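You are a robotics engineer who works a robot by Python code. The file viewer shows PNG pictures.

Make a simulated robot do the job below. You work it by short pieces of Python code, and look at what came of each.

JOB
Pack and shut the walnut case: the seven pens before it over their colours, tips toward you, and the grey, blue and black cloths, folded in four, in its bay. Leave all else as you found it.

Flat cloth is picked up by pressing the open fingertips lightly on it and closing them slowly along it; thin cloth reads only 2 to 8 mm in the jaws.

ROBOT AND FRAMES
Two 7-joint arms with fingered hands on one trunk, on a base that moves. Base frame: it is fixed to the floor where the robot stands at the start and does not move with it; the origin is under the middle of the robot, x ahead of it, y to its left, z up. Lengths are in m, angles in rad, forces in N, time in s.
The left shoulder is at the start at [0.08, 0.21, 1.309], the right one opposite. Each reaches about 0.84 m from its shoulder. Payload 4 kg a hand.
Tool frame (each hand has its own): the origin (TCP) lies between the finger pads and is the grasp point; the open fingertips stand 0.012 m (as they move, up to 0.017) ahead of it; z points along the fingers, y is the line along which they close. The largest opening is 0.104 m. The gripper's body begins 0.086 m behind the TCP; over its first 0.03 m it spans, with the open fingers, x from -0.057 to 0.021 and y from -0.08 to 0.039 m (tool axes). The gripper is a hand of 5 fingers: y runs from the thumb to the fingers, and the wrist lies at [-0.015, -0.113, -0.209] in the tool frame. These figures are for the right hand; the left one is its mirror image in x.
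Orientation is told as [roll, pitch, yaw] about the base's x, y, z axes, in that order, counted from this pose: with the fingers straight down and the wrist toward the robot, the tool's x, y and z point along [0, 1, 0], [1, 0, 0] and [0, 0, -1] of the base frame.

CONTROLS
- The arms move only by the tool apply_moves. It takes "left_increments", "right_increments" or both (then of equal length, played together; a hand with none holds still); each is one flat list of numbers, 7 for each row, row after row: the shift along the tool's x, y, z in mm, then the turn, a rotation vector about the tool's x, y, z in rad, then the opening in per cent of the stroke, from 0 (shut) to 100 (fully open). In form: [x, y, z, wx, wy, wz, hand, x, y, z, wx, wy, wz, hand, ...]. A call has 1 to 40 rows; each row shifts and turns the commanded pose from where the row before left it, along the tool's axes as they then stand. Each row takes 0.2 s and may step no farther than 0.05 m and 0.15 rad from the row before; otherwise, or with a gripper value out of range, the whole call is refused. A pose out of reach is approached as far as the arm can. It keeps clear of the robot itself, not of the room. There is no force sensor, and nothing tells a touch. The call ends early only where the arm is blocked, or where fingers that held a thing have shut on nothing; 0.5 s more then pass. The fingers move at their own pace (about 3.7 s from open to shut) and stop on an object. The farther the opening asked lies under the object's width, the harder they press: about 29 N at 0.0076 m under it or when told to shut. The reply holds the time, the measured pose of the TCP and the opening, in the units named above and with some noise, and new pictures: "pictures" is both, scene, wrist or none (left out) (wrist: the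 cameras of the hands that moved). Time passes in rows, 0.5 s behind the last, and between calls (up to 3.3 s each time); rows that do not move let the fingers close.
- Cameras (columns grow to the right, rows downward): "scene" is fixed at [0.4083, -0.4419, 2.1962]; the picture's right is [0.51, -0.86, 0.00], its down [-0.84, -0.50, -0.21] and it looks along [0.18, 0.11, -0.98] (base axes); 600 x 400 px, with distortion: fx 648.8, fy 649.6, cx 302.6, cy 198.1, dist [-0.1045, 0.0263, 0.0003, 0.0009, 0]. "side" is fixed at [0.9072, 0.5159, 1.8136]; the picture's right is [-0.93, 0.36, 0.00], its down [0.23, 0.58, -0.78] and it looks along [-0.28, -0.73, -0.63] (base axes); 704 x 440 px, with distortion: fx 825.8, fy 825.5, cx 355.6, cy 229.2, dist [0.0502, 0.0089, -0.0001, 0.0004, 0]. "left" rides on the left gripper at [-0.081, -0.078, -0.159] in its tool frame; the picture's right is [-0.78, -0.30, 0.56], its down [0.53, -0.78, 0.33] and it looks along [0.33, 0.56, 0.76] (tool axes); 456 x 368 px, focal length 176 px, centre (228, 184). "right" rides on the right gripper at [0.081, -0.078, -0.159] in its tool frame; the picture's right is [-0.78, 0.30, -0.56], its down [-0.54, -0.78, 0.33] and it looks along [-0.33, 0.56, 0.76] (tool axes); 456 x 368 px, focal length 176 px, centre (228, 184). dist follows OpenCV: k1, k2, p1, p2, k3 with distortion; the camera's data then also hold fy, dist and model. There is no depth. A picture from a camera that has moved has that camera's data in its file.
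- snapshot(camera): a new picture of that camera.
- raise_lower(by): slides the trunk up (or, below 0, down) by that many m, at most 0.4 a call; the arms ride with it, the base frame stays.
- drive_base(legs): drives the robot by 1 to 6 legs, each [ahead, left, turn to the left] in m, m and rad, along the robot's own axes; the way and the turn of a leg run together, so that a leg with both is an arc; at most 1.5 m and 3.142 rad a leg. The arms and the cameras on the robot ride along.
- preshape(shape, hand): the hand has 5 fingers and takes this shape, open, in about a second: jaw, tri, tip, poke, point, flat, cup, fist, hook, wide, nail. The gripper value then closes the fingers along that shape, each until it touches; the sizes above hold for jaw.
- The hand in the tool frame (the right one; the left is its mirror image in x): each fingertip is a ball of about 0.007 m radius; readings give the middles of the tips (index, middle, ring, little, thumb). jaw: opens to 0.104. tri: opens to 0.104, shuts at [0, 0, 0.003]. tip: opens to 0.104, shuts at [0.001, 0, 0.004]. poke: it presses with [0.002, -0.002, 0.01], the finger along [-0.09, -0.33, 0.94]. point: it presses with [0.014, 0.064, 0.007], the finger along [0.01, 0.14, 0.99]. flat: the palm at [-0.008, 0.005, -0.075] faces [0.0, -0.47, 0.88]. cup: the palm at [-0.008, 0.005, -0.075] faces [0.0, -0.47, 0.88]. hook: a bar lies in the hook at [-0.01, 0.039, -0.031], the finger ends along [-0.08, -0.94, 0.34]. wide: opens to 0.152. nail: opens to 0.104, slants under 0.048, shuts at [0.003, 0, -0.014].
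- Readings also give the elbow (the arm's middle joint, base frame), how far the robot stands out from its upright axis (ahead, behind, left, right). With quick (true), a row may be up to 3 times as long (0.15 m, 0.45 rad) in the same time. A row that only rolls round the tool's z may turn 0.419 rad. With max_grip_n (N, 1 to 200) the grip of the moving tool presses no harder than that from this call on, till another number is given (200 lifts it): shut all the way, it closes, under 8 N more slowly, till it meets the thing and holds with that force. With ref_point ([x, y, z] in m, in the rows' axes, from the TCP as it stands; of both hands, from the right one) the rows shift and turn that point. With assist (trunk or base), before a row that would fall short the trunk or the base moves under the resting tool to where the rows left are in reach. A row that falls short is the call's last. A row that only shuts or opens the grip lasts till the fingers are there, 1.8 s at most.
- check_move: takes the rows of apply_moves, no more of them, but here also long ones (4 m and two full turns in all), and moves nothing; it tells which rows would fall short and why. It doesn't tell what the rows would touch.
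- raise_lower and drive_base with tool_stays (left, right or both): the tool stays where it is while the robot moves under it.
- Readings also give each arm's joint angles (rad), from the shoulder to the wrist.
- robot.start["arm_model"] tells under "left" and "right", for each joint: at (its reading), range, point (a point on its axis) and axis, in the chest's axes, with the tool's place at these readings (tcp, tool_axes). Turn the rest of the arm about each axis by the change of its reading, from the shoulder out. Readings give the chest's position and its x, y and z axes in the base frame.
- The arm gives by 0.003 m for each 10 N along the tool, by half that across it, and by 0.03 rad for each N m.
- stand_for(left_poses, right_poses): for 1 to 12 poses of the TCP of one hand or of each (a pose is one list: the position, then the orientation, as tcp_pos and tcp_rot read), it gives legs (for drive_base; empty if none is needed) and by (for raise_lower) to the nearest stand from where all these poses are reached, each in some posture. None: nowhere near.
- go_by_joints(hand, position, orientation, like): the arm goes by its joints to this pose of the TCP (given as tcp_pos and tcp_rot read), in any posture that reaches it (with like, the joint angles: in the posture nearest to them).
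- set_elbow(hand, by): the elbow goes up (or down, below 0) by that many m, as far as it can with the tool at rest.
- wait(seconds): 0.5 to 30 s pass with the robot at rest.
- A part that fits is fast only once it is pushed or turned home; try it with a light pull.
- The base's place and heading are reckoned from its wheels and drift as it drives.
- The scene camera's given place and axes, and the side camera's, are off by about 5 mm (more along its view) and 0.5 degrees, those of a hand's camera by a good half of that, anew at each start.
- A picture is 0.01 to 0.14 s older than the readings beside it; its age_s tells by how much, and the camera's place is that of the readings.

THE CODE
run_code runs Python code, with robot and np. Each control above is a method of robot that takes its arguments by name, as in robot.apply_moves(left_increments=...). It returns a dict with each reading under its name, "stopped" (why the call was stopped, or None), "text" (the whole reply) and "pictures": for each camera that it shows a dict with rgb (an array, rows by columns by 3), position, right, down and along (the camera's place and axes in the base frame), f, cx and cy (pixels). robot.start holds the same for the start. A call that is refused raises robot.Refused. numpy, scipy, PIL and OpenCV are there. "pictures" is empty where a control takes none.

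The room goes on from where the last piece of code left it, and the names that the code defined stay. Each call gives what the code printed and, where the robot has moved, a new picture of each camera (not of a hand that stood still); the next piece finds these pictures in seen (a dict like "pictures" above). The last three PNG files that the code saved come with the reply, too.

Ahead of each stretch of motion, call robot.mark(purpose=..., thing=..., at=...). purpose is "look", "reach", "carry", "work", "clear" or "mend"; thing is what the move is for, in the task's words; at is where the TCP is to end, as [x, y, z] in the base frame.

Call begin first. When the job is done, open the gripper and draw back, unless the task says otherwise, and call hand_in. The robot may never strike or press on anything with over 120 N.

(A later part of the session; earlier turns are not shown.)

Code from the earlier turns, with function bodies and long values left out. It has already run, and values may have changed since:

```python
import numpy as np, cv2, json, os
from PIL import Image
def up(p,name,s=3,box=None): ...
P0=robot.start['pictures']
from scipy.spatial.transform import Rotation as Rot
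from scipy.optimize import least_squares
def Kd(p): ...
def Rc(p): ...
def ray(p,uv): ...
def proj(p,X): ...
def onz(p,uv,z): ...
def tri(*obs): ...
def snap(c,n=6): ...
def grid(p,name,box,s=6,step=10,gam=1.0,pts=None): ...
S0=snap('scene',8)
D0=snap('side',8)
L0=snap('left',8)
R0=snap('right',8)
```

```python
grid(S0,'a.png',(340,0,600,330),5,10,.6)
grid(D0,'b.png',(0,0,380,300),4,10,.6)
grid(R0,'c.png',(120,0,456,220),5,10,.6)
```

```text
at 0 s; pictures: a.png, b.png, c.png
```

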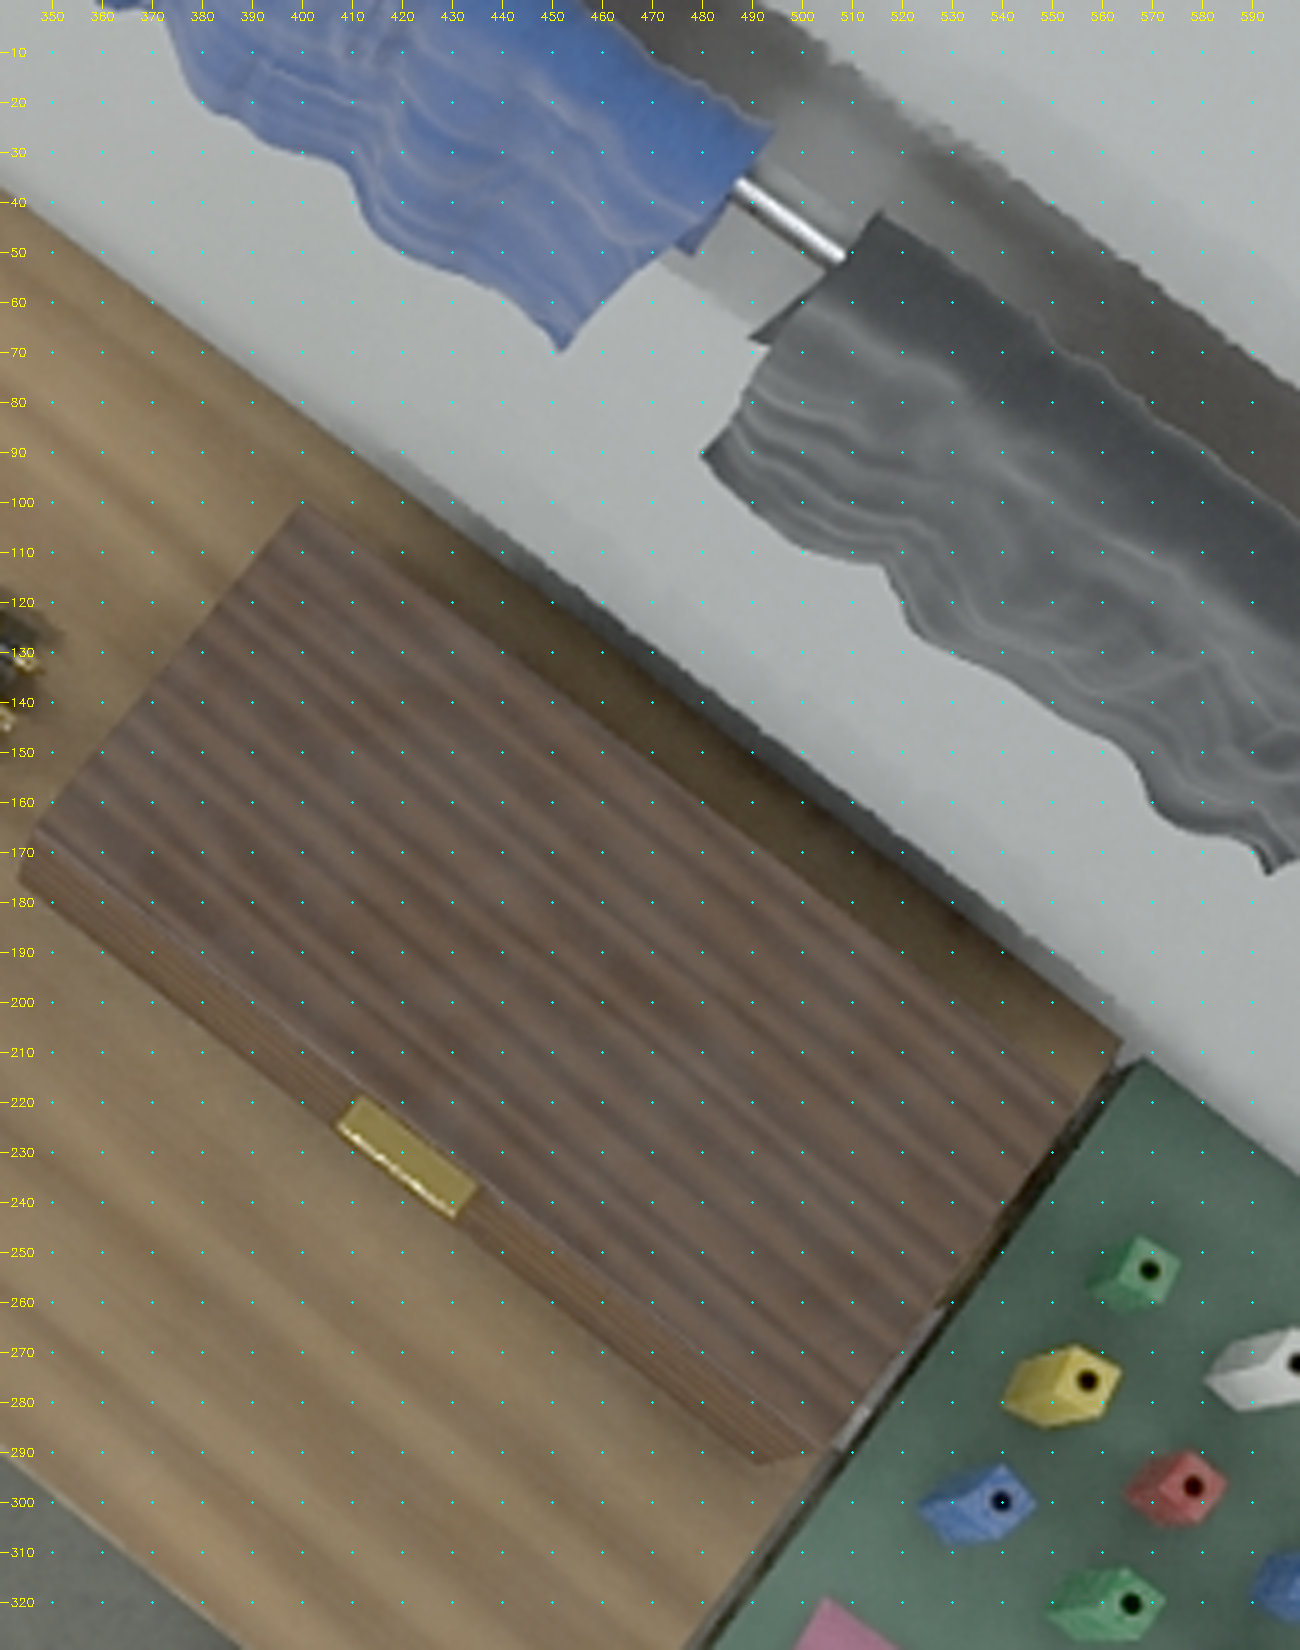

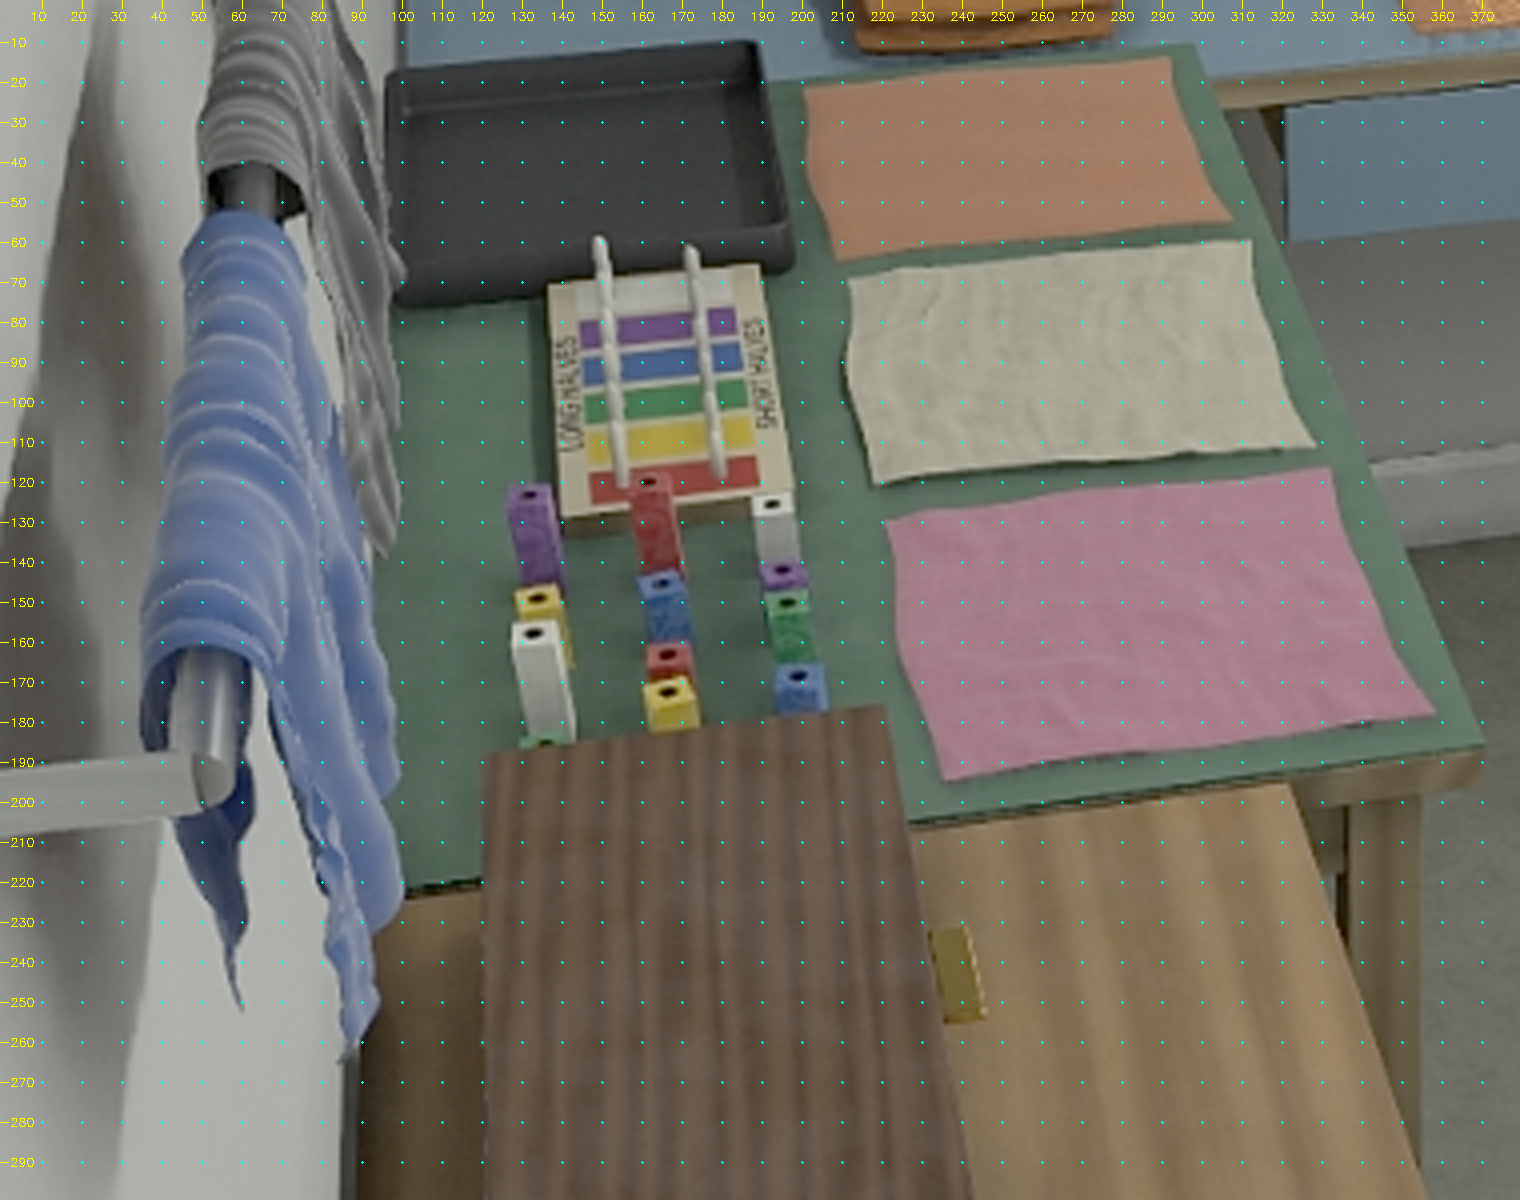

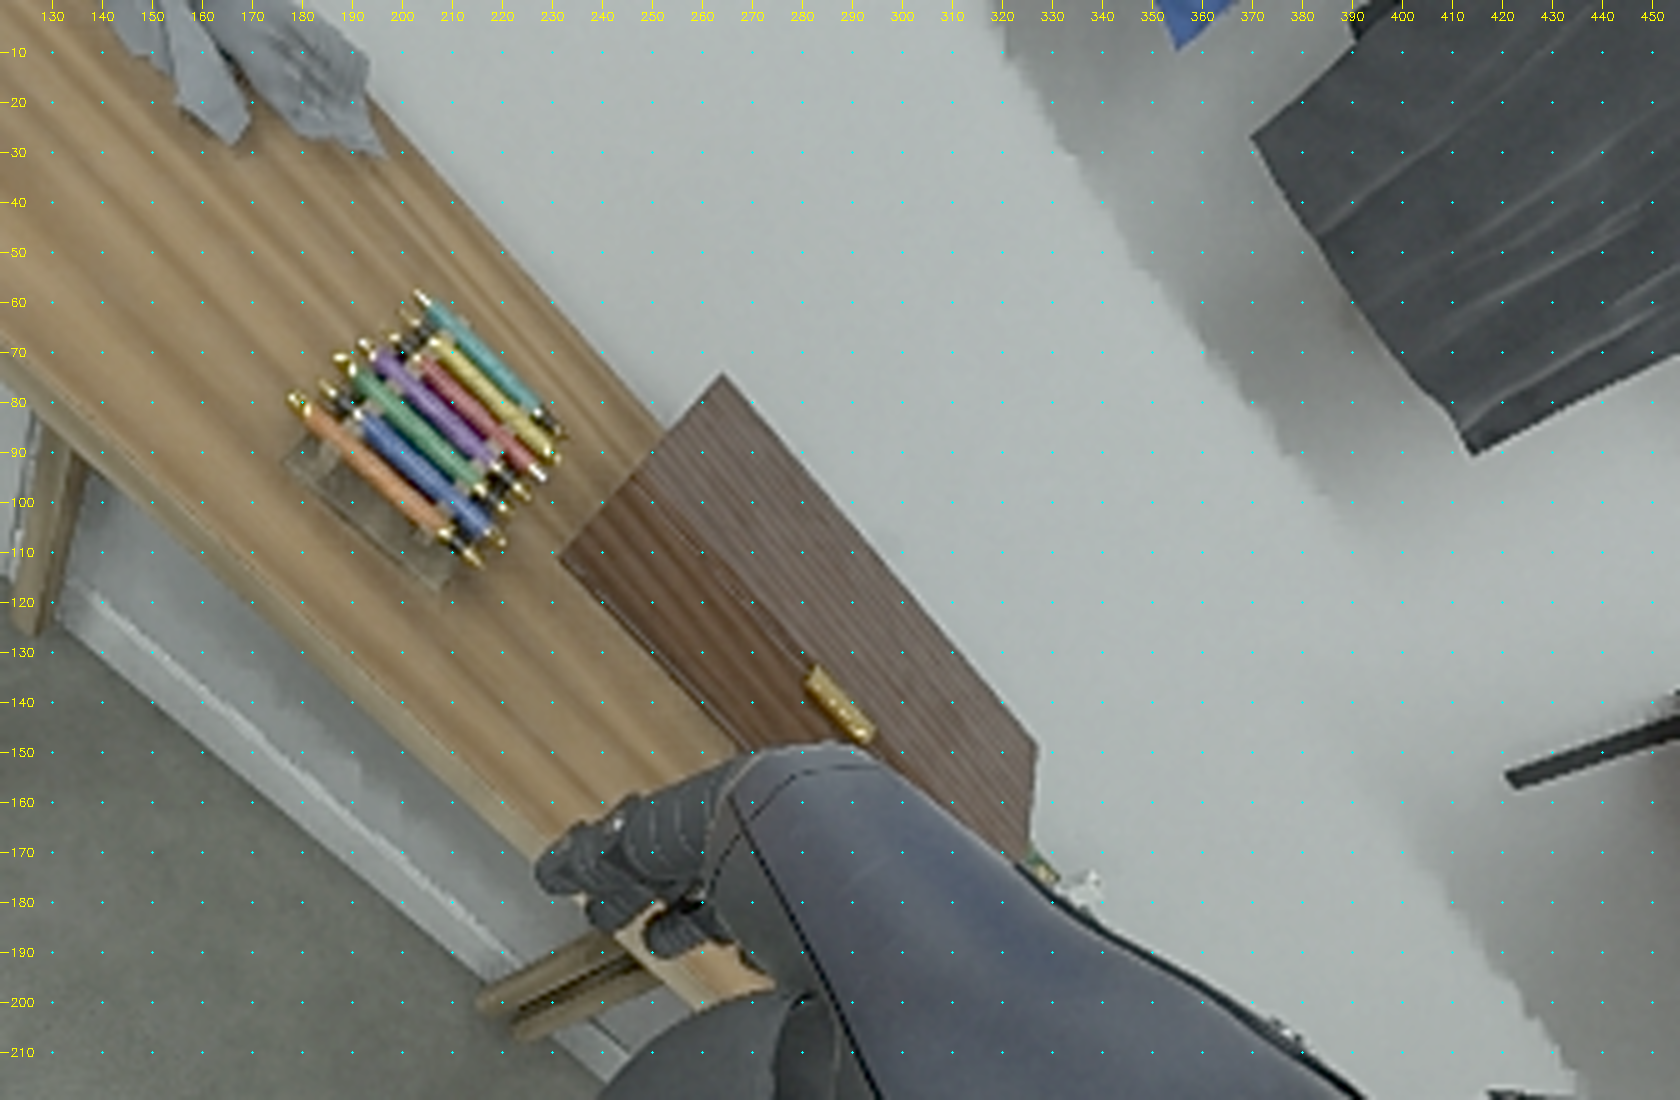

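```python
obs={
'caseTFL':[(S0,(346.8,164.5)),(D0,(247.3,325.3)),(L0,(336,31.5))],
'caseTBL':[(S0,(400,100)),(D0,(122,345)),(L0,(302.5,4.5)),(R0,(264,74.3))],
'caseBFL':[(S0,(343.2,175.3)),(D0,(252,364.5)),(L0,(339,65.8)),(R0,(231,112))],
'caseBBL':[(D0,(132.5,385.3)),(L0,(309,35))],
'caseTFR':[(S0,(505.5,289.5)),(D0,(220.5,175.7))],
'caseTBR':[(D0,(120,188)),(R0,(327,148.5))],
'tabFL':[(S0,(407,224.6)),(D0,(246.3,254.5))],
'tabFR':[(S0,(430.5,243.2)),(D0,(241.2,230.7))],
'tabBL':[(S0,(412,218.6)),(D0,(235,255.5))],
'tableFR':[(S0,(443.5,372)),(D0,(321.5,195.5))],
'pinkBL':[(S0,(505,319.5)),(D0,(235.7,194.7))],
'blueR':[(S0,(451.7,70)),(R0,(355,9.7))],
'blackL':[(S0,(479.5,90.5)),(R0,(369.5,27))],
'blackR':[(S0,(593.5,174.5)),(R0,(414,90.7))],
'orangeTip':[(S0,(306,198)),(D0,(313,358.5)),(L0,(343.5,89.5))],
'orangeEnd':[(S0,(252.8,163.8)),(D0,(340,426.5)),(L0,(289.7,125))],
'tealTip':[(S0,(347.7,133.8)),(D0,(205,385.5)),(L0,(306.7,57.3))],
'blueEnd':[(S0,(313.3,187.5)),(D0,(295.3,361.5)),(L0,(338.3,81))],
'rackFR':[(S0,(295.7,205)),(L0,(346,103.5)),(R0,(207.5,118))],
'rackFL':[(S0,(253,178.3)),(L0,(301.7,132.5)),(D0,(351,424)),(R0,(175.7,92))],
'hole_y':[(S0,(557,275.7)),(D0,(166.5,172.5))],
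'hole_b':[(S0,(540,299.8)),(D0,(199.2,168.6))],
'hole_r':[(S0,(578.2,297)),(D0,(166.4,163.2))],
'hole_g':[(S0,(565.8,320.3)),(D0,(196.3,150.2))],
'greyCorner':[(S0,(298.7,37.5)),(L0,(232.7,92)),(R0,(197,31))],
}
W={}
for k,o in obs.items():
    X,e=tri(*o); W[k]=X; print(k,X,e)
```

```text
caseTFL [ 0.7417 -0.3501  0.9328] [array([1.4, 3.4]), array([0.6, 1. ]), array([-3.7, -0.1])]
caseTBL [ 0.9204 -0.3778  0.926 ] [array([2.3, 3.8]), array([1.3, 4.2]), array([-1.8,  1. ]), array([ 1.4, -1.6])]
caseBFL [ 0.7405 -0.3515  0.8408] [array([2.3, 4.3]), array([1.2, 2.8]), array([-2.1,  1.6]), array([ 1.3, -2.1])]
caseBBL [ 0.9203 -0.3829  0.8415] [array([0. , 0.1]), array([ 0., -0.])]
caseTFR [ 0.6863 -0.7358  0.9391] [array([ 0.1, -0.1]), array([0.1, 0. ])]
caseTBR [ 0.8637 -0.7712  0.9256] [array([0.6, 3.6]), array([ 1.8, -0. ])]
tabFL [ 0.7007 -0.5079  0.9345] [array([ 0., -0.]), array([0., 0.])]
tabFR [ 0.6922 -0.5659  0.9383] [array([ 0.5, -0.4]), array([0.7, 0.1])]
tabBL [ 0.7175 -0.5111  0.9347] [array([ 0.5, -0.4]), array([0.8, 0.2])]
tableFR [ 0.4946 -0.7247  0.8501] [array([ 0.6, -0.4]), array([0.8, 0.1])]
pinkBL [ 0.6515 -0.7842  0.8529] [array([ 0.6, -0.5]), array([0.8, 0.2])]
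blueR [ 0.9089 -0.4367  1.1891] [array([1.5, 1.4]), array([-0.5, -1.4])]
blackL [ 0.8976 -0.4933  1.195 ] [array([1.4, 1.6]), array([-0.5, -1.3])]
blackR [ 0.863  -0.716   1.2046] [array([0.5, 0.9]), array([-0.3, -0.5])]
orangeTip [ 0.654  -0.3068  0.8684] [array([1.2, 2.3]), array([1.7, 1.6]), array([-2.4, -1.2])]
orangeEnd [ 0.6602 -0.1747  0.8689] [array([2.3, 2.7]), array([1.2, 0.4]), array([-3.1,  0.1])]
tealTip [ 0.8196 -0.3142  0.8695] [array([2.1, 3. ]), array([1.5, 1.4]), array([-2.9, -0.3])]
blueEnd [ 0.6809 -0.3103  0.8708] [array([1.9, 2.7]), array([1.9, 0.7]), array([-3.5, -0.2])]
rackFR [ 0.633  -0.2958  0.842 ] [array([2. , 3.6]), array([-3. ,  1.3]), array([ 0. , -1.4])]
rackFL [ 0.637  -0.1892  0.8419] [array([3. , 3.8]), array([-2.2,  0.7]), array([1.9, 2.4]), array([ 0.7, -2. ])]
hole_y [ 0.7713 -0.8212  0.9117] [array([ 0.6, -0.5]), array([0.8, 0.2])]
hole_b [ 0.7107 -0.8127  0.9112] [array([ 0.5, -0.4]), array([0.6, 0.2])]
hole_r [ 0.7615 -0.8857  0.8896] [array([ 0.7, -0.6]), array([1. , 0.3])]
hole_g [ 0.7013 -0.8766  0.9117] [array([ 0.7, -0.5]), array([0.8, 0.2])]
greyCorner [ 0.9746 -0.101   0.8357] [array([2.6, 2.1]), array([-1.3,  1.4]), array([ 0.3, -1. ])]
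at 0 s; pictures: none, as the robot has not moved
```

```python
for nm,p in (('scene',S0),('side',D0),('left',L0),('right',R0)): p['name']=nm
CAL={n:np.zeros(6) for n in ('scene','side','left','right')}
def cal(p,c=None):
    c=CAL[p['name']] if c is None else c
    q=dict(p.get('raw',p)); R=Rc(q); q['raw']=p.get('raw',p)
    R2=Rot.from_rotvec(c[3:]).as_matrix()@R
    q['position']=np.array(q['position'])+R.T@c[:3]; q['right'],q['down'],q['along']=R2
    return q
names=list(CAL)
def BA(obs,extra=None,sig=0.6):
    keys=list(obs); x0=np.concatenate([np.zeros(24)]+[tri(*obs[k])[0] for k in keys])
    def f(x):
        C={n:x[6*i:6*i+6] for i,n in enumerate(names)}; r=[]; cache={}
        Pn={k:x[24+3*j:27+3*j] for j,k in enumerate(keys)}
        for k in keys:
            for p,uv in obs[k]:
                if id(p) not in cache: cache[id(p)]=cal(p,C[p['name']])
                r+=list((proj(cache[id(p)],Pn[k])[0]-uv)/sig)
        for n in names:
            s=1 if n in('scene','side') else .55
            r+=list(C[n]/(s*np.array([.004,.004,.008,.006,.006,.006])))
        if extra: r+=extra(Pn,C)
        return np.array(r)
    s=least_squares(f,x0,loss='soft_l1',x_scale=.01)
    for i,n in enumerate(names): CAL[n]=s.x[6*i:6*i+6]
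    return {k:s.x[24+3*j:27+3*j] for j,k in enumerate(keys)},s
def ex(P,C):
    t=[P[k][2] for k in('caseTFL','caseTBL','caseTFR','caseTBR')]; b=[P[k][2] for k in('caseBFL','caseBBL','tableFR','rackFR','rackFL')]
    return list((np.array(t)-np.mean(t))/.001)+list((np.array(b)-np.mean(b))/.0015)
W,s=BA(obs,ex)
print(CAL,s.cost)
for k in W: print(k,W[k],[np.round(proj(cal(p),W[k])[0]-uv,1) for p,uv in obs[k]])
S,D,L,Rr=[cal(p) for p in (S0,D0,L0,R0)]
zt=np.mean([W[k][2] for k in('caseBFL','caseBBL','tableFR')])
print('zt',zt)
for n,uv in dict(FL=(111.5,101.5),FR=(443.5,372),BR=(564,208),Ledge=(205,0),Bedge=(290,0)).items(): print(n,onz(S,uv,zt))
print('BL',onz(L,(188.5,118),zt))
up(L0,'a.png',3); up(R0,'b.png',3); grid(S0,'c.png',(100,0,330,130),7,10,.6)
```

```text
{'scene': array([ 0.0008,  0.0019,  0.005 ,  0.0054, -0.0054,  0.004 ]), 'side': array([-0.0014,  0.0024,  0.0001,  0.0011, -0.0009,  0.0049]), 'left': array([-0.0008,  0.0006,  0.002 ,  0.0011,  0.001 ,  0.0003]), 'right': array([ 0.0013,  0.0004, -0.0032, -0.0002, -0.0041, -0.0015])} 15.353157363188856
caseTFL [ 0.7426 -0.3546  0.9249] [array([-0.3,  0.8]), array([-0.6, -0.2]), array([-0.2,  0.2])]
caseTBL [ 0.9212 -0.3801  0.9244] [array([ 0.3, -0. ]), array([0.4, 0.4]), array([-0. , -0.6]), array([ 0.1, -0.4])]
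caseBFL [ 0.7415 -0.3542  0.8381] [array([-0. ,  0.6]), array([-0.2, -0. ]), array([0. , 0.4]), array([ 0.3, -0.9])]
caseBBL [ 0.9208 -0.3794  0.8382] [array([-0.1, -0.3]), array([-0. ,  0.8])]
caseTFR [ 0.6864 -0.7483  0.9247] [array([-0.4,  0.3]), array([-0.5, -0.1])]
caseTBR [ 0.865  -0.7731  0.9248] [array([-0. ,  0.1]), array([0.1, 0.2])]
tabFL [ 0.6999 -0.5184  0.9199] [array([-0.4,  0.3]), array([-0.4, -0.1])]
tabFR [ 0.6917 -0.5769  0.9238] [array([ 0.1, -0.1]), array([0.1, 0. ])]
tabBL [ 0.7171 -0.5217  0.92  ] [array([ 0.2, -0.2]), array([0.2, 0. ])]
tableFR [ 0.4926 -0.7373  0.8369] [array([-0.2, -0.2]), array([ 0. , -0.6])]
pinkBL [ 0.6511 -0.7981  0.837 ] [array([ 0.1, -0. ]), array([0.1, 0. ])]
blueR [ 0.9026 -0.4411  1.1942] [array([-0., -0.]), array([0., 0.])]
blackL [ 0.8919 -0.4973  1.2002] [array([0.1, 0.1]), array([-0.1, -0.1])]
blackR [ 0.8586 -0.7196  1.2104] [array([-0.1, -0.1]), array([0.1, 0.2])]
orangeTip [ 0.6546 -0.3117  0.8599] [array([-0.5, -0.2]), array([0. , 0.6]), array([ 1.1, -1.1])]
orangeEnd [ 0.6601 -0.1781  0.8602] [array([-0. , -0.1]), array([-0.2, -0.2]), array([-0. ,  0.6])]
tealTip [ 0.8209 -0.318   0.8616] [array([0.2, 0.1]), array([0.1, 0.1]), array([-0.2, -0.1])]
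blueEnd [ 0.6818 -0.315   0.8618] [array([ 0.2, -0. ]), array([ 0.1, -0. ]), array([-0.1,  0.1])]
rackFR [ 0.6344 -0.2999  0.8385] [array([0.1, 0. ]), array([-0.2, -0.2]), array([-0.4,  0.4])]
rackFL [ 0.6376 -0.1918  0.8383] [array([ 0.4, -0. ]), array([-0.1,  0. ]), array([0.2, 0.1]), array([0.1, 0.1])]
hole_y [ 0.7725 -0.8348  0.8964] [array([ 0.1, -0.1]), array([0.1, 0. ])]
hole_b [ 0.7112 -0.8263  0.8961] [array([-0.,  0.]), array([-0., -0.])]
hole_r [ 0.7628 -0.9003  0.8738] [array([ 0.2, -0.2]), array([0.2, 0.1])]
hole_g [ 0.702  -0.891   0.8965] [array([ 0.1, -0.1]), array([0.1, 0. ])]
greyCorner [ 0.9672 -0.1062  0.8404] [array([-0.3, -0.2]), array([ 0.2, -0.2]), array([0. , 0.2])]
zt 0.8377274720682818
FL [0.6238 0.1722 0.8377]
FR [ 0.4923 -0.7376  0.8377]
BR [ 0.9277 -0.8004  0.8377]
Ledge [0.9384 0.1279 0.8377]
Bedge [ 1.0386 -0.0405  0.8377]
BL [1.0506 0.1098 0.8377]
at 0 s; pictures: a.png, b.png, c.png
```

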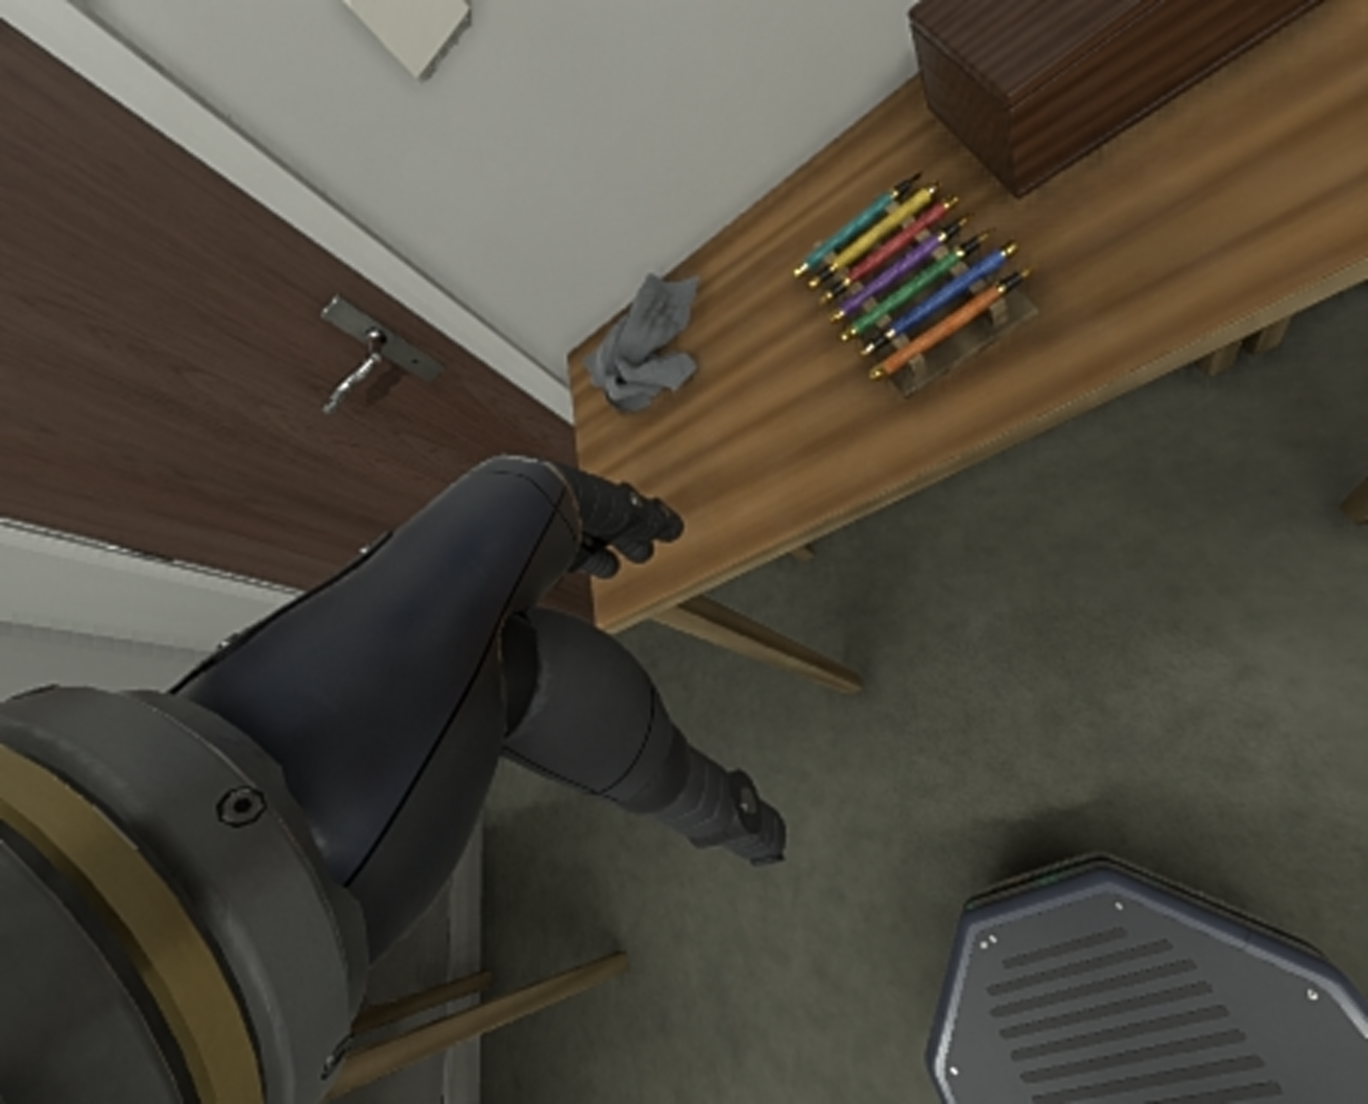

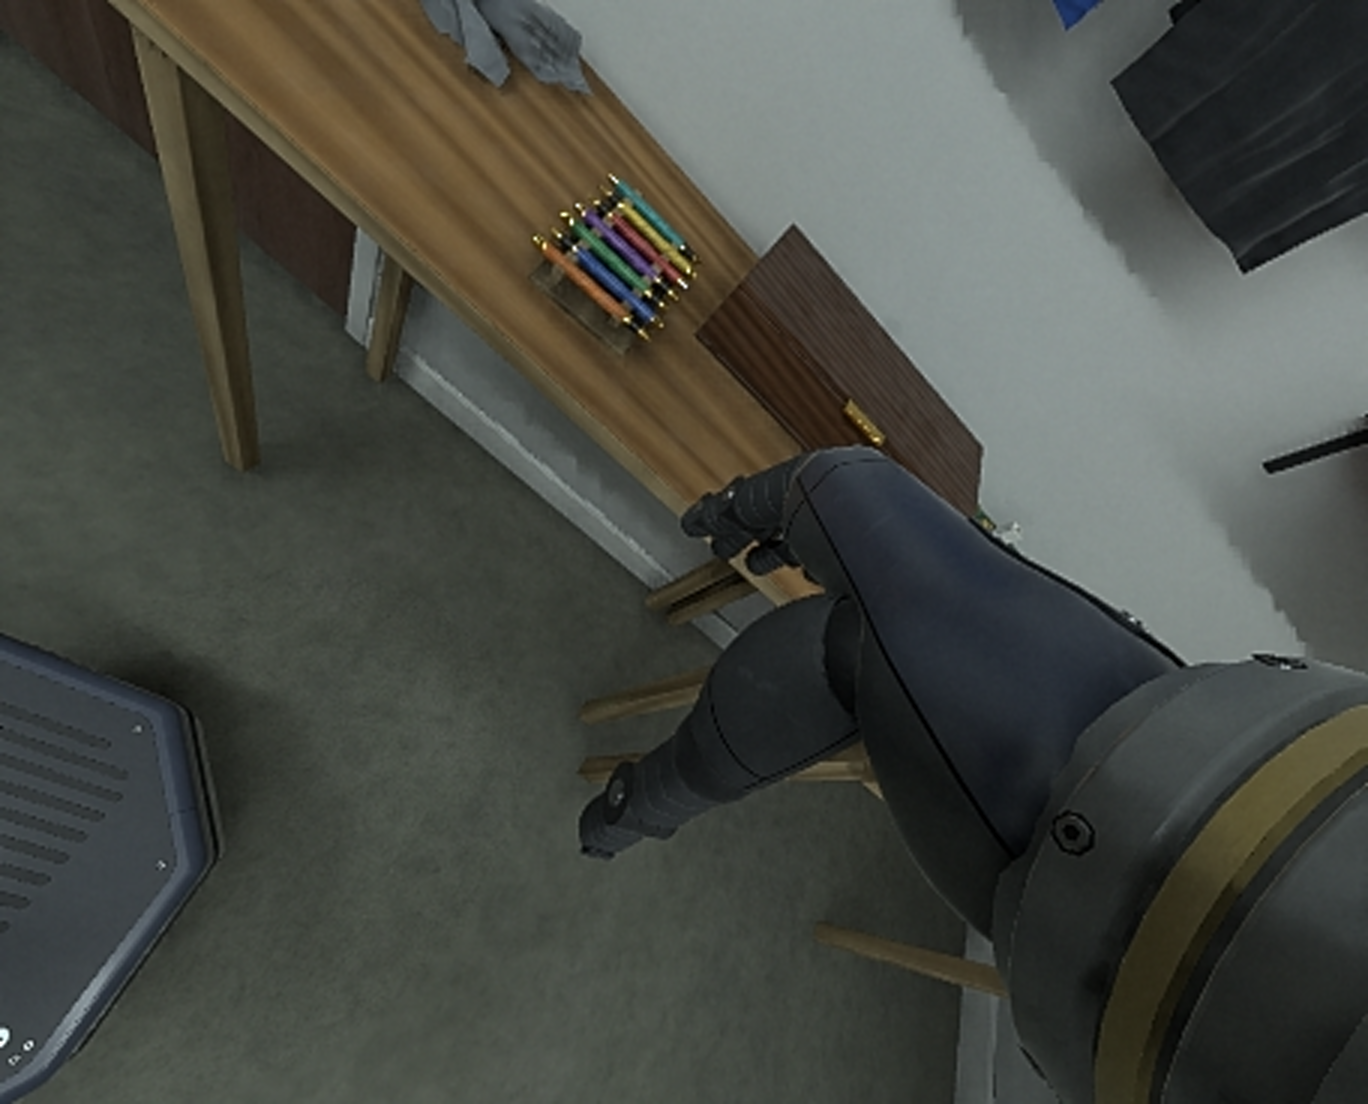

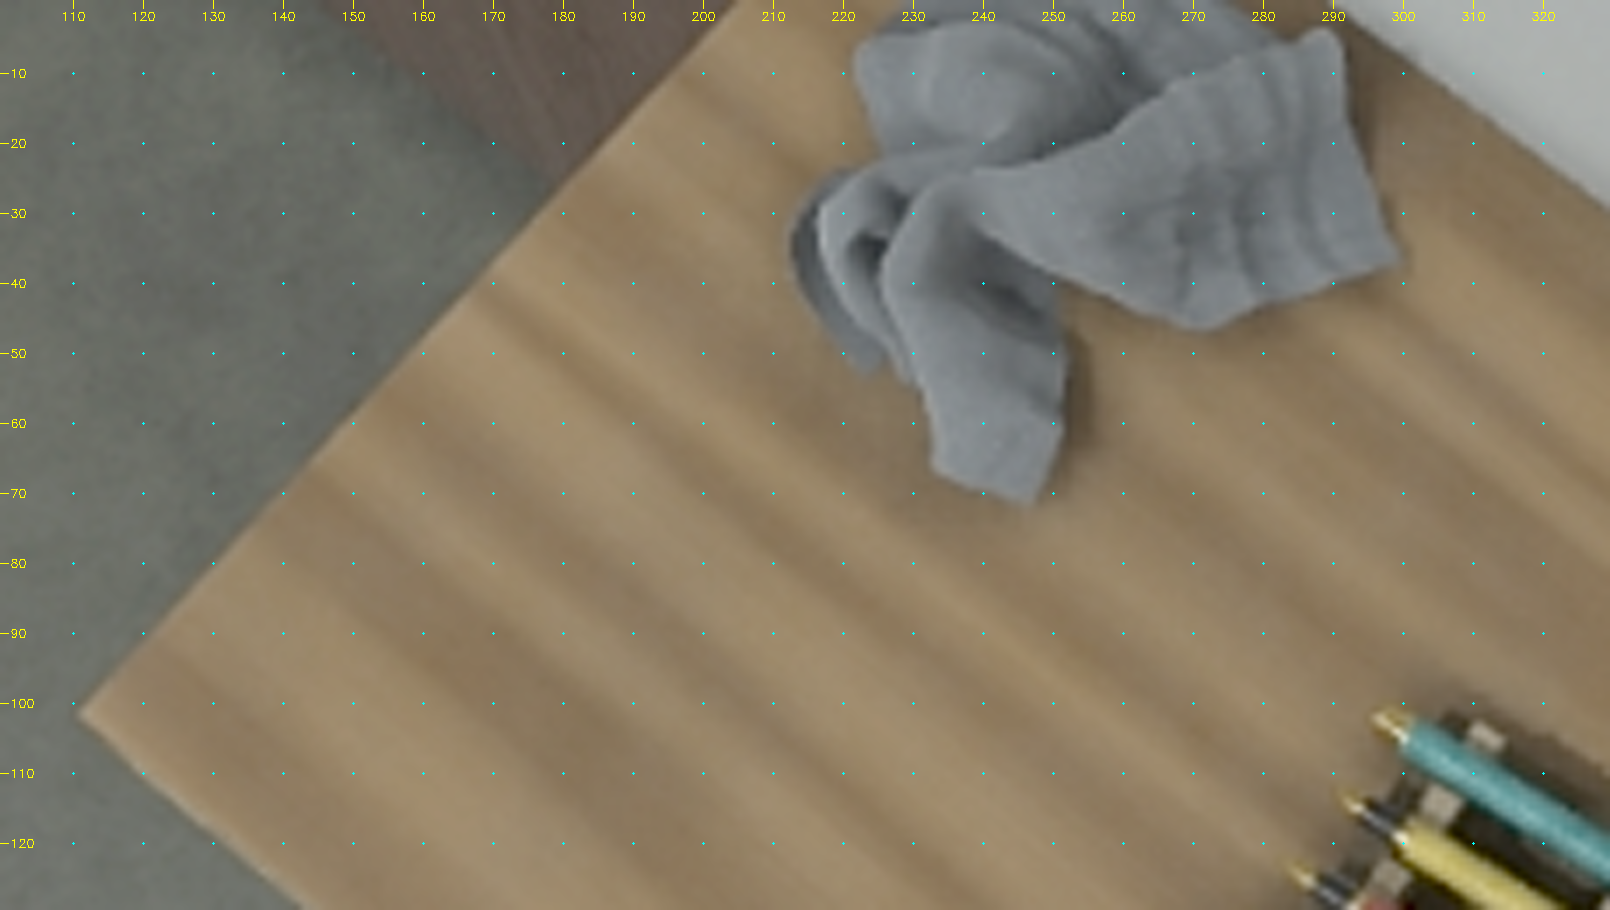

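```python
A_T=np.arctan2(-(0.6238-0.4923),(0.1722+0.7376)); print(np.degrees(A_T))
RT=Rot.from_euler('z',A_T).as_matrix(); OT=np.array([0.4923,-0.7376,0]); ZT=0.838
def toT(X): return (np.array(X)-OT)@RT
def frT(X): return np.array(X,float)@RT.T+OT
for k in W: print(k,toT(W[k]))
R00=np.array([[0,1,0],[1,0,0],[0,0,-1.]]).T
def rpy2R(r): return Rot.from_euler('xyz',r).as_matrix()@R00
def R2rpy(R): return Rot.from_matrix(R@R00.T).as_euler('xyz')
AM=robot.start['arm_model']
def fk(h,q,pts=False):
    m=AM[h]; R=np.eye(3); t=np.zeros(3); P=[]
    for i in range(7):
        a=np.array(m['axis'][i]); a=a/np.linalg.norm(a); p=np.array(m['point'][i])
        P.append(R@p+t)
        Ri=Rot.from_rotvec(a*(q[i]-m['at'][i])).as_matrix()
        t=R@(p-Ri@p)+t; R=R@Ri
    X=R@np.array(m['tcp'])+t; Rt=R@np.array(m['tool_axes']).T
    return (X,Rt,np.array(P)) if pts else (X,Rt)
def ik(h,X,R,q0,w=0.003):
    lo,hi=np.array(AM[h]['range']).T; q0=np.clip(q0,lo+.03,hi-.03)
    def f(q):
        x,r=fk(h,q); return np.concatenate([(x-X),.2*Rot.from_matrix(r@R.T).as_rotvec(),w*(q-q0),.002*((q-(lo+hi)/2)/((hi-lo)/2))**3])
    s=least_squares(f,q0,bounds=(lo+.02,hi-.02),max_nfev=40); return s.x,np.linalg.norm(s.fun[:6])
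def ori(yaw=0,tilt=0,side=0):
    "table-frame orientation: yaw about z, then tilt the fingers ahead (+u), then toward +v; degrees"
    return Rot.from_euler('x',side,degrees=True).as_matrix()@Rot.from_euler('y',-tilt,degrees=True).as_matrix()@Rot.from_euler('z',yaw,degrees=True).as_matrix()@R00
def trial(h,stand,poses,q0=None):
    q=np.array(AM[h]['at']) if q0 is None else q0
    for X,R in poses:
        q,e=ik(h,np.array(X)-np.array(stand),R,q); P=fk(h,q,True)[2]+stand
        print(h,np.round(X,3),'err %.4f'%e,np.round(q,2),'elbow',np.round(P[3],2),'wrist',np.round(P[5],2))
    return q
st=np.array([-.25,.36,1.3086])
def lid(th,r=.191): th=np.radians(th); return np.array([.374-r*np.cos(th),.22,.918+r*np.sin(th)])
print('A'); trial('right',st,[(lid(0)+[-.05,0,.08],ori(-45,25))]+[(lid(t),ori(-90,45+t*.3)) for t in (0,30,60,95)])
print('B'); trial('right',st,[(lid(0)+[-.05,0,.08],ori(45,25))]+[(lid(t),ori(90,45+t*.3)) for t in (0,30,60,95)])
print('Lft'); trial('left',st,[(lid(0)+[-.05,0,.08],ori(-45,25))]+[(lid(t),ori(-90,45+t*.3)) for t in (0,30,60,95)])
print('pens'); trial('right',st,[((.1,.515,.865),ori(0)),((.26,.515,.865),ori(0)),((.284,.38,.86),ori(90)),((.284,.22,.86),ori(90)),((.284,.05,.86),ori(90))])
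trial('left',st,[((.1,.515,.865),ori(0)),((.26,.515,.865),ori(0)),((.284,.38,.86),ori(-90)),((.284,.22,.86),ori(-90)),((.284,.05,.86),ori(-90))])
```

```text
-8.22441848576046
caseTFL [0.193  0.4149 0.9249]
caseTBL [0.3734 0.4152 0.9244]
caseBFL [0.1918 0.4151 0.8381]
caseBBL [0.3729 0.4158 0.8382]
caseTFR [0.1936 0.0172 0.9247]
caseTBR [0.374  0.0182 0.9248]
tabFL [0.1741 0.2467 0.9199]
tabFR [0.1744 0.1876 0.9238]
tabBL [0.1916 0.2458 0.92  ]
tableFR [0.0002 0.0003 0.8369]
pinkBL [ 0.1659 -0.0372  0.837 ]
blueR [0.3637 0.3521 1.1942]
blackL [0.3612 0.295  1.2002]
blackR [0.36   0.0703 1.2104]
orangeTip [0.0997 0.4448 0.8599]
orangeEnd [0.0861 0.5778 0.8602]
tealTip [0.2652 0.4623 0.8616]
blueEnd [0.1271 0.4454 0.8618]
rackFR [0.0781 0.4535 0.8385]
rackFL [0.0657 0.561  0.8383]
hole_y [ 0.2912 -0.0561  0.8964]
hole_b [ 0.2293 -0.0565  0.8961]
hole_r [ 0.291  -0.1223  0.8738]
hole_g [ 0.2294 -0.1218  0.8965]
greyCorner [0.3797 0.6928 0.8404]
A
right [0.133 0.22  0.998] err 0.0003 [ 0.22 -0.33 -0.84  2.15 -1.09 -1.36  1.34] elbow [-0.28  0.16  1.03] wrist [-0.04  0.29  1.15]
right [0.183 0.22  0.918] err 0.0002 [ 0.25 -0.06 -0.95  1.69 -1.01 -1.57  2.5 ] elbow [-0.2   0.14  1.01] wrist [0.02 0.33 1.06]
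right [0.209 0.22  1.014] err 0.0001 [ 0.17  0.08 -0.95  1.85 -1.03 -1.71  2.43] elbow [-0.16  0.13  1.01] wrist [0.03 0.33 1.12]
right [0.278 0.22  1.083] err 0.0000 [ 0.06  0.34 -0.82  1.78 -0.95 -1.71  2.43] elbow [-0.09  0.13  1.02] wrist [0.09 0.33 1.16]
right [0.391 0.22  1.108] err 0.0001 [-0.01  0.58 -0.7   1.41 -0.92 -1.47  2.64] elbow [-0.02  0.14  1.05] wrist [0.19 0.33 1.15]
B
right [0.133 0.22  0.998] err 0.0001 [ 0.66 -0.37 -0.4   2.27  0.59 -1.24 -1.22] elbow [-0.28  0.22  1.04] wrist [-0.02  0.13  1.16]
right [0.183 0.22  0.918] err 0.0001 [ 0.58 -0.19 -0.32  1.88  0.82 -1.26 -2.2 ] elbow [-0.24  0.19  1.02] wrist [0.05 0.11 1.08]
right [0.209 0.22  1.014] err 0.0000 [ 0.56 -0.08 -0.34  2.05  0.84 -1.3  -2.07] elbow [-0.21  0.17  1.01] wrist [0.05 0.11 1.15]
right [0.278 0.22  1.083] err 0.0000 [ 0.5   0.19 -0.37  1.97  0.87 -1.21 -1.96] elbow [-0.14  0.13  1.01] wrist [0.1  0.11 1.19]
right [0.391 0.22  1.108] err 0.0001 [ 0.39  0.46 -0.36  1.6   1.01 -0.93 -2.14] elbow [-0.07  0.1   1.03] wrist [0.19 0.11 1.18]
Lft
left [0.133 0.22  0.998] err 0.0001 [-1.38  0.21  0.38  1.82 -0.49 -1.1   0.07] elbow [-0.17  0.53  1.01] wrist [-0.02  0.31  1.16]
left [0.183 0.22  0.918] err 0.0002 [-1.1   0.17  0.31  1.57 -0.02 -0.76 -1.07] elbow [-0.16  0.54  1.01] wrist [0.05 0.33 1.08]
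left [0.209 0.22  1.014] err 0.0000 [-1.06  0.26  0.29  1.72 -0.09 -0.89 -1.15] elbow [-0.15  0.52  1.01] wrist [0.05 0.33 1.15]
left [0.278 0.22  1.083] err 0.0000 [-0.92  0.44  0.26  1.64 -0.03 -0.88 -1.36] elbow [-0.11  0.48  1.03] wrist [0.1  0.33 1.19]
left [0.391 0.22  1.108] err 0.0001 [-0.69  0.65  0.19  1.29  0.16 -0.61 -1.66] elbow [-0.05  0.46  1.06] wrist [0.19 0.33 1.18]
pens
right [0.1   0.515 0.865] err 0.0003 [ 1.21 -0.7  -1.78  1.32 -1.13 -1.03  0.81] elbow [-0.26  0.32  1.08] wrist [-0.01  0.5   1.07]
right [0.26  0.515 0.865] err 0.0001 [ 1.85 -0.92 -1.89  0.87 -1.25 -0.81  0.64] elbow [-0.13  0.38  1.12] wrist [0.15 0.5  1.07]
right [0.284 0.38  0.86 ] err 0.0918 [ 1.85 -0.78 -1.57  1.4  -0.15 -1.23 -1.82] elbow [-0.13  0.36  1.09] wrist [0.16 0.3  1.07]
right [0.284 0.22  0.86 ] err 0.1205 [ 1.85 -0.34 -1.57  1.61  0.3  -1.32 -1.86] elbow [-0.16  0.25  1.03] wrist [0.12 0.16 1.06]
right [0.284 0.05  0.86 ] err 0.0004 [ 0.63  0.95 -0.81  0.52  1.27 -1.53 -1.91] elbow [0.01 0.   1.12] wrist [ 0.3  -0.06  1.07]
left [0.1   0.515 0.865] err 0.0001 [-0.95 -0.47  0.45  2.02 -0.17 -1.05  0.65] elbow [-0.27  0.69  1.05] wrist [-0.01  0.53  1.07]
left [0.26  0.515 0.865] err 0.0001 [-0.61  0.18  0.56  1.56 -0.13 -1.07  0.05] elbow [-0.15  0.54  1.01] wrist [0.15 0.53 1.07]
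left [0.284 0.38  0.86 ] err 0.0002 [-0.35  0.72  0.41  0.82  0.38 -1.49 -1.58] elbow [-0.    0.5   1.07] wrist [0.3  0.49 1.07]
left [0.284 0.22  0.86 ] err 0.0001 [-0.55  0.95  0.38  0.41  0.34 -1.15 -1.39] elbow [0.02 0.44 1.12] wrist [0.3  0.33 1.07]
left [0.284 0.05  0.86 ] err 0.0508 [-0.74  1.14  0.36  0.05  0.32 -0.69 -1.23] elbow [0.02 0.39 1.17] wrist [0.24 0.2  1.08]
at 0 s; pictures: none, as the robot has not moved
```

```python
from scipy.spatial.transform import Slerp
from scipy.ndimage import gaussian_filter1d
ST=dict(robot.start); CMD={}; GRIP={'left':100.,'right':100.}
# table frame -> reckoned frame (corrected after each drive)
TF={'a':A_T,'o':OT.copy()}
def Rz(a): return Rot.from_euler('z',a).as_matrix()
def t2o(X): return np.array(X,float)@Rz(TF['a']).T+TF['o']
def o2t(X): return (np.array(X,float)-TF['o'])@Rz(TF['a'])
def meas(h): return np.array(ST[h+'_tcp_pos']),rpy2R(ST[h+'_tcp_rot'])
def sync(hs=('left','right')):
    for h in hs: CMD[h]=meas(h)
sync()
def poseT(h,cmd=True):
    X,R=CMD[h] if cmd else meas(h); return o2t(X),Rz(TF['a']).T@R
def upd(r,quiet=False):
    ST.update({k:v for k,v in r.items() if k!='pictures'})
    if r.get('stopped'): print('STOPPED',r['stopped'])
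    if not quiet: show()
    return r
def show():
    for h in('left','right'):
        X,R=poseT(h,False); Xc,Rcm=poseT(h)
        print(h,'T',X,'dcmd mm',np.round((X-Xc)*1000,1),'rot err %.3f'%Rot.from_matrix(R@Rcm.T).magnitude(),'gap',ST[h+'_finger_gap'],'q',np.round(ST[h+'_joint angles'],2),'elb',np.round(o2t(ST[h+'_elbow']),2))
    print('t',ST['clock'],'chest',o2t(ST['chest position']))
def WP(X=None,R=None,g=None,v=None,n=0): return dict(X=X,R=R,g=g,v=v,n=n)
def plan(paths,v=.04,w=.11,sm=.55):
    "paths: hand -> list of waypoints in the table frame, played together"
    hs=list(paths); N=len(paths[hs[0]]); seq={}
    for h in hs:
        X,R=poseT(h); g=GRIP[h]; s=[(X,R,g)]
        for wp in paths[h]:
            X=X if wp['X'] is None else np.array(wp['X'],float); R=R if wp['R'] is None else wp['R']; g=g if wp['g'] is None else wp['g']; s.append((X,R,g))
        seq[h]=s
    T=[0]
    for i in range(N):
        d=1e-3
        for h in hs:
            a,b=seq[h][i],seq[h][i+1]; wp=paths[h][i]
            d=max(d,np.linalg.norm(b[0]-a[0])/(wp['v'] or v),Rot.from_matrix(b[1]@a[1].T).magnitude()/w,wp['n'])
        T.append(T[-1]+d)
    T=np.array(T); pad=1.6*sm; n=int(np.ceil(T[-1]+2*pad)); T=T*(n-2*pad)/T[-1]+pad
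    K=20; tt=np.arange(n*K+1)/K; out={}
    for h in hs:
        Xs=np.array([s[0] for s in seq[h]]); Xd=np.stack([np.interp(tt,T,Xs[:,k]) for k in range(3)],1)
        Q=Slerp(T,Rot.from_matrix([s[1] for s in seq[h]]))(np.clip(tt,T[0],T[-1])).as_quat()
        for i in range(1,len(Q)):
            if Q[i]@Q[i-1]<0: Q[i]*=-1
        if sm>0: Xd=gaussian_filter1d(Xd,sm*K,axis=0,mode='nearest'); Q=gaussian_filter1d(Q,sm*K,axis=0,mode='nearest')
        Xd=Xd[K::K]; Rd=Rot.from_quat(Q[K::K]).as_matrix(); Xd[-1]=Xs[-1]; Rd[-1]=seq[h][-1][1]
        gs=[seq[h][min(N,max(1,int(np.searchsorted(T,t-.5))))][2] for t in range(1,n+1)]; gs[-1]=seq[h][-1][2]
        out[h]=[(Xd[i],Rd[i],gs[i]) for i in range(n)]
    return out
def rows(h,lst):
    X,R=poseT(h); o=[]
    for X2,R2,g in lst:
        o+=list(R.T@(X2-X)*1000)+list(Rot.from_matrix(R.T@R2).as_rotvec())+[float(g)]; X,R=X2,R2
    return [float(x) for x in o]
def play(pl,quiet=False,**kw):
    n=len(next(iter(pl.values()))); k=int(np.ceil(n/40)); m=int(np.ceil(n/k))
    for i in range(0,n,m):
        r=robot.apply_moves(**{h+'_increments':rows(h,l[i:i+m]) for h,l in pl.items()},**kw)
        for h,l in pl.items():
            X,R,g=l[min(n,i+m)-1]; CMD[h]=(t2o(X),Rz(TF['a'])@R); GRIP[h]=g
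        upd(r,True)
        if r.get('stopped'):
            print(r['text'][:600]); sync(list(pl)); show(); raise RuntimeError('stopped')
    if not quiet: show()
    return r
def chk(pl):
    n=len(next(iter(pl.values()))); st=int(np.ceil(n/40))
    r=robot.check_move(**{h+'_increments':rows(h,l[::-1][::st][::-1]) for h,l in pl.items()}); print(n,'rows:',r['text'][:700]); return r
def mark(p,t,X): robot.mark(purpose=p,thing=t,at=[float(x) for x in t2o(X)])
def leg_to(u,v,hd=0):
    x,y,th=ST['robot x, y, heading']; G=t2o([u,v,0]); d=Rz(th).T@(G-np.array([x,y,0])); dth=TF['a']+hd-th
    d=Rz(-dth/2)@d/np.sinc(dth/2/np.pi); return [float(d[0]),float(d[1]),float(dth)]
def pic(c,n=6):
    p=snap(c,n); p['name']=c; return p
def camT(p):
    "calibrated camera, in the table frame"
    q=cal(p); a,o=(A_T,OT) if p['name'] in('scene','side') else p.setdefault('TF',(TF['a'],TF['o'].copy()))
    q=dict(q); R=Rz(a); q['position']=(q['position']-o)@R
    for k in('right','down','along'): q[k]=q[k]@R
    return q
lg=leg_to(-.235,.44); print(lg)
mark('reach','walnut case lid',lid(0))
r=upd(robot.drive_base(legs=[lg]),True); sync(); print(r['text'])
r=upd(robot.preshape(shape='tip',hand='left')); print(r['left_fingertips'])
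```

```text
[0.34138413112222094, -0.24415731997591258, -0.1415431816384064]
clock: 3.0
left_tcp_pos: [0.735, -0.3708, 1.0729]
left_tcp_rot: [0.002, 0.004, -0.143]
left_finger_gap: 0.1037
left_shape: jaw
left_fingertips: [[-0.0064, 0.0579, 0.0026], [0.0114, 0.0581, 0.0041], [0.0283, 0.0601, -0.0008], [0.0435, 0.0568, -0.0198], [0.0006, -0.0587, 0.0019]]
left_joint angles: [-1.295, 0.681, 0.628, 1.822, -0.77, -1.717, 0.288]
left_elbow: [0.441, -0.24, 1.065]
right_tcp_pos: [0.5555, -0.6564, 1.0422]
right_tcp_rot: [0.002, 0.004, -0.141]
right_finger_gap: 0.1037
right_shape: jaw
right_fingertips: [[0.0049, 0.0582, 0.0031], [-0.0115, 0.0584, 0.0041], [-0.0278, 0.0585, 0.0007], [-0.0429, 0.0569, -0.019], [0.0, -0.0597, 0.0028]]
right_joint angles: [1.068, 0.106, -0.024, 2.347, 0.614, -2.011, -0.649]
right_elbow: [0.373, -0.491, 1.008]
trunk travel left (down, up): [-0.684, 0.156]
robot x, y, heading: [0.3219, -0.2636, -0.148]
stands out: [0.5, 0.27, 0.29, 0.42]
chest position: [0.3224, -0.2635, 1.3085]
chest axes: [[0.9898, -0.1422, -0.0021], [0.1422, 0.9898, 0.0019], [0.0018, -0.0022, 1.0]]
left T [0.1866 0.3987 1.0733] dcmd mm [-1.1  0.9  0.4] rot err 0.000 gap 0.0985 q [-1.3   0.68  0.63  1.82 -0.77 -1.72  0.29] elb [-0.12  0.49  1.06]
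right T [0.0499 0.0903 1.0429] dcmd mm [-1.   0.9  0.7] rot err 0.002 gap 0.1037 q [ 1.07  0.11 -0.02  2.35  0.62 -2.01 -0.65] elb [-0.15  0.23  1.01]
t 3.9 chest [-0.2367  0.4458  1.3086]
[[0.0001, 0.0579, 0.0032], [0.0094, -0.0028, -0.0458], [0.0259, -0.0071, -0.0527], [0.0366, -0.01, -0.0572], [0.0006, -0.0587, 0.0019]]
at 4 s; pictures: scene, right, left, side
```

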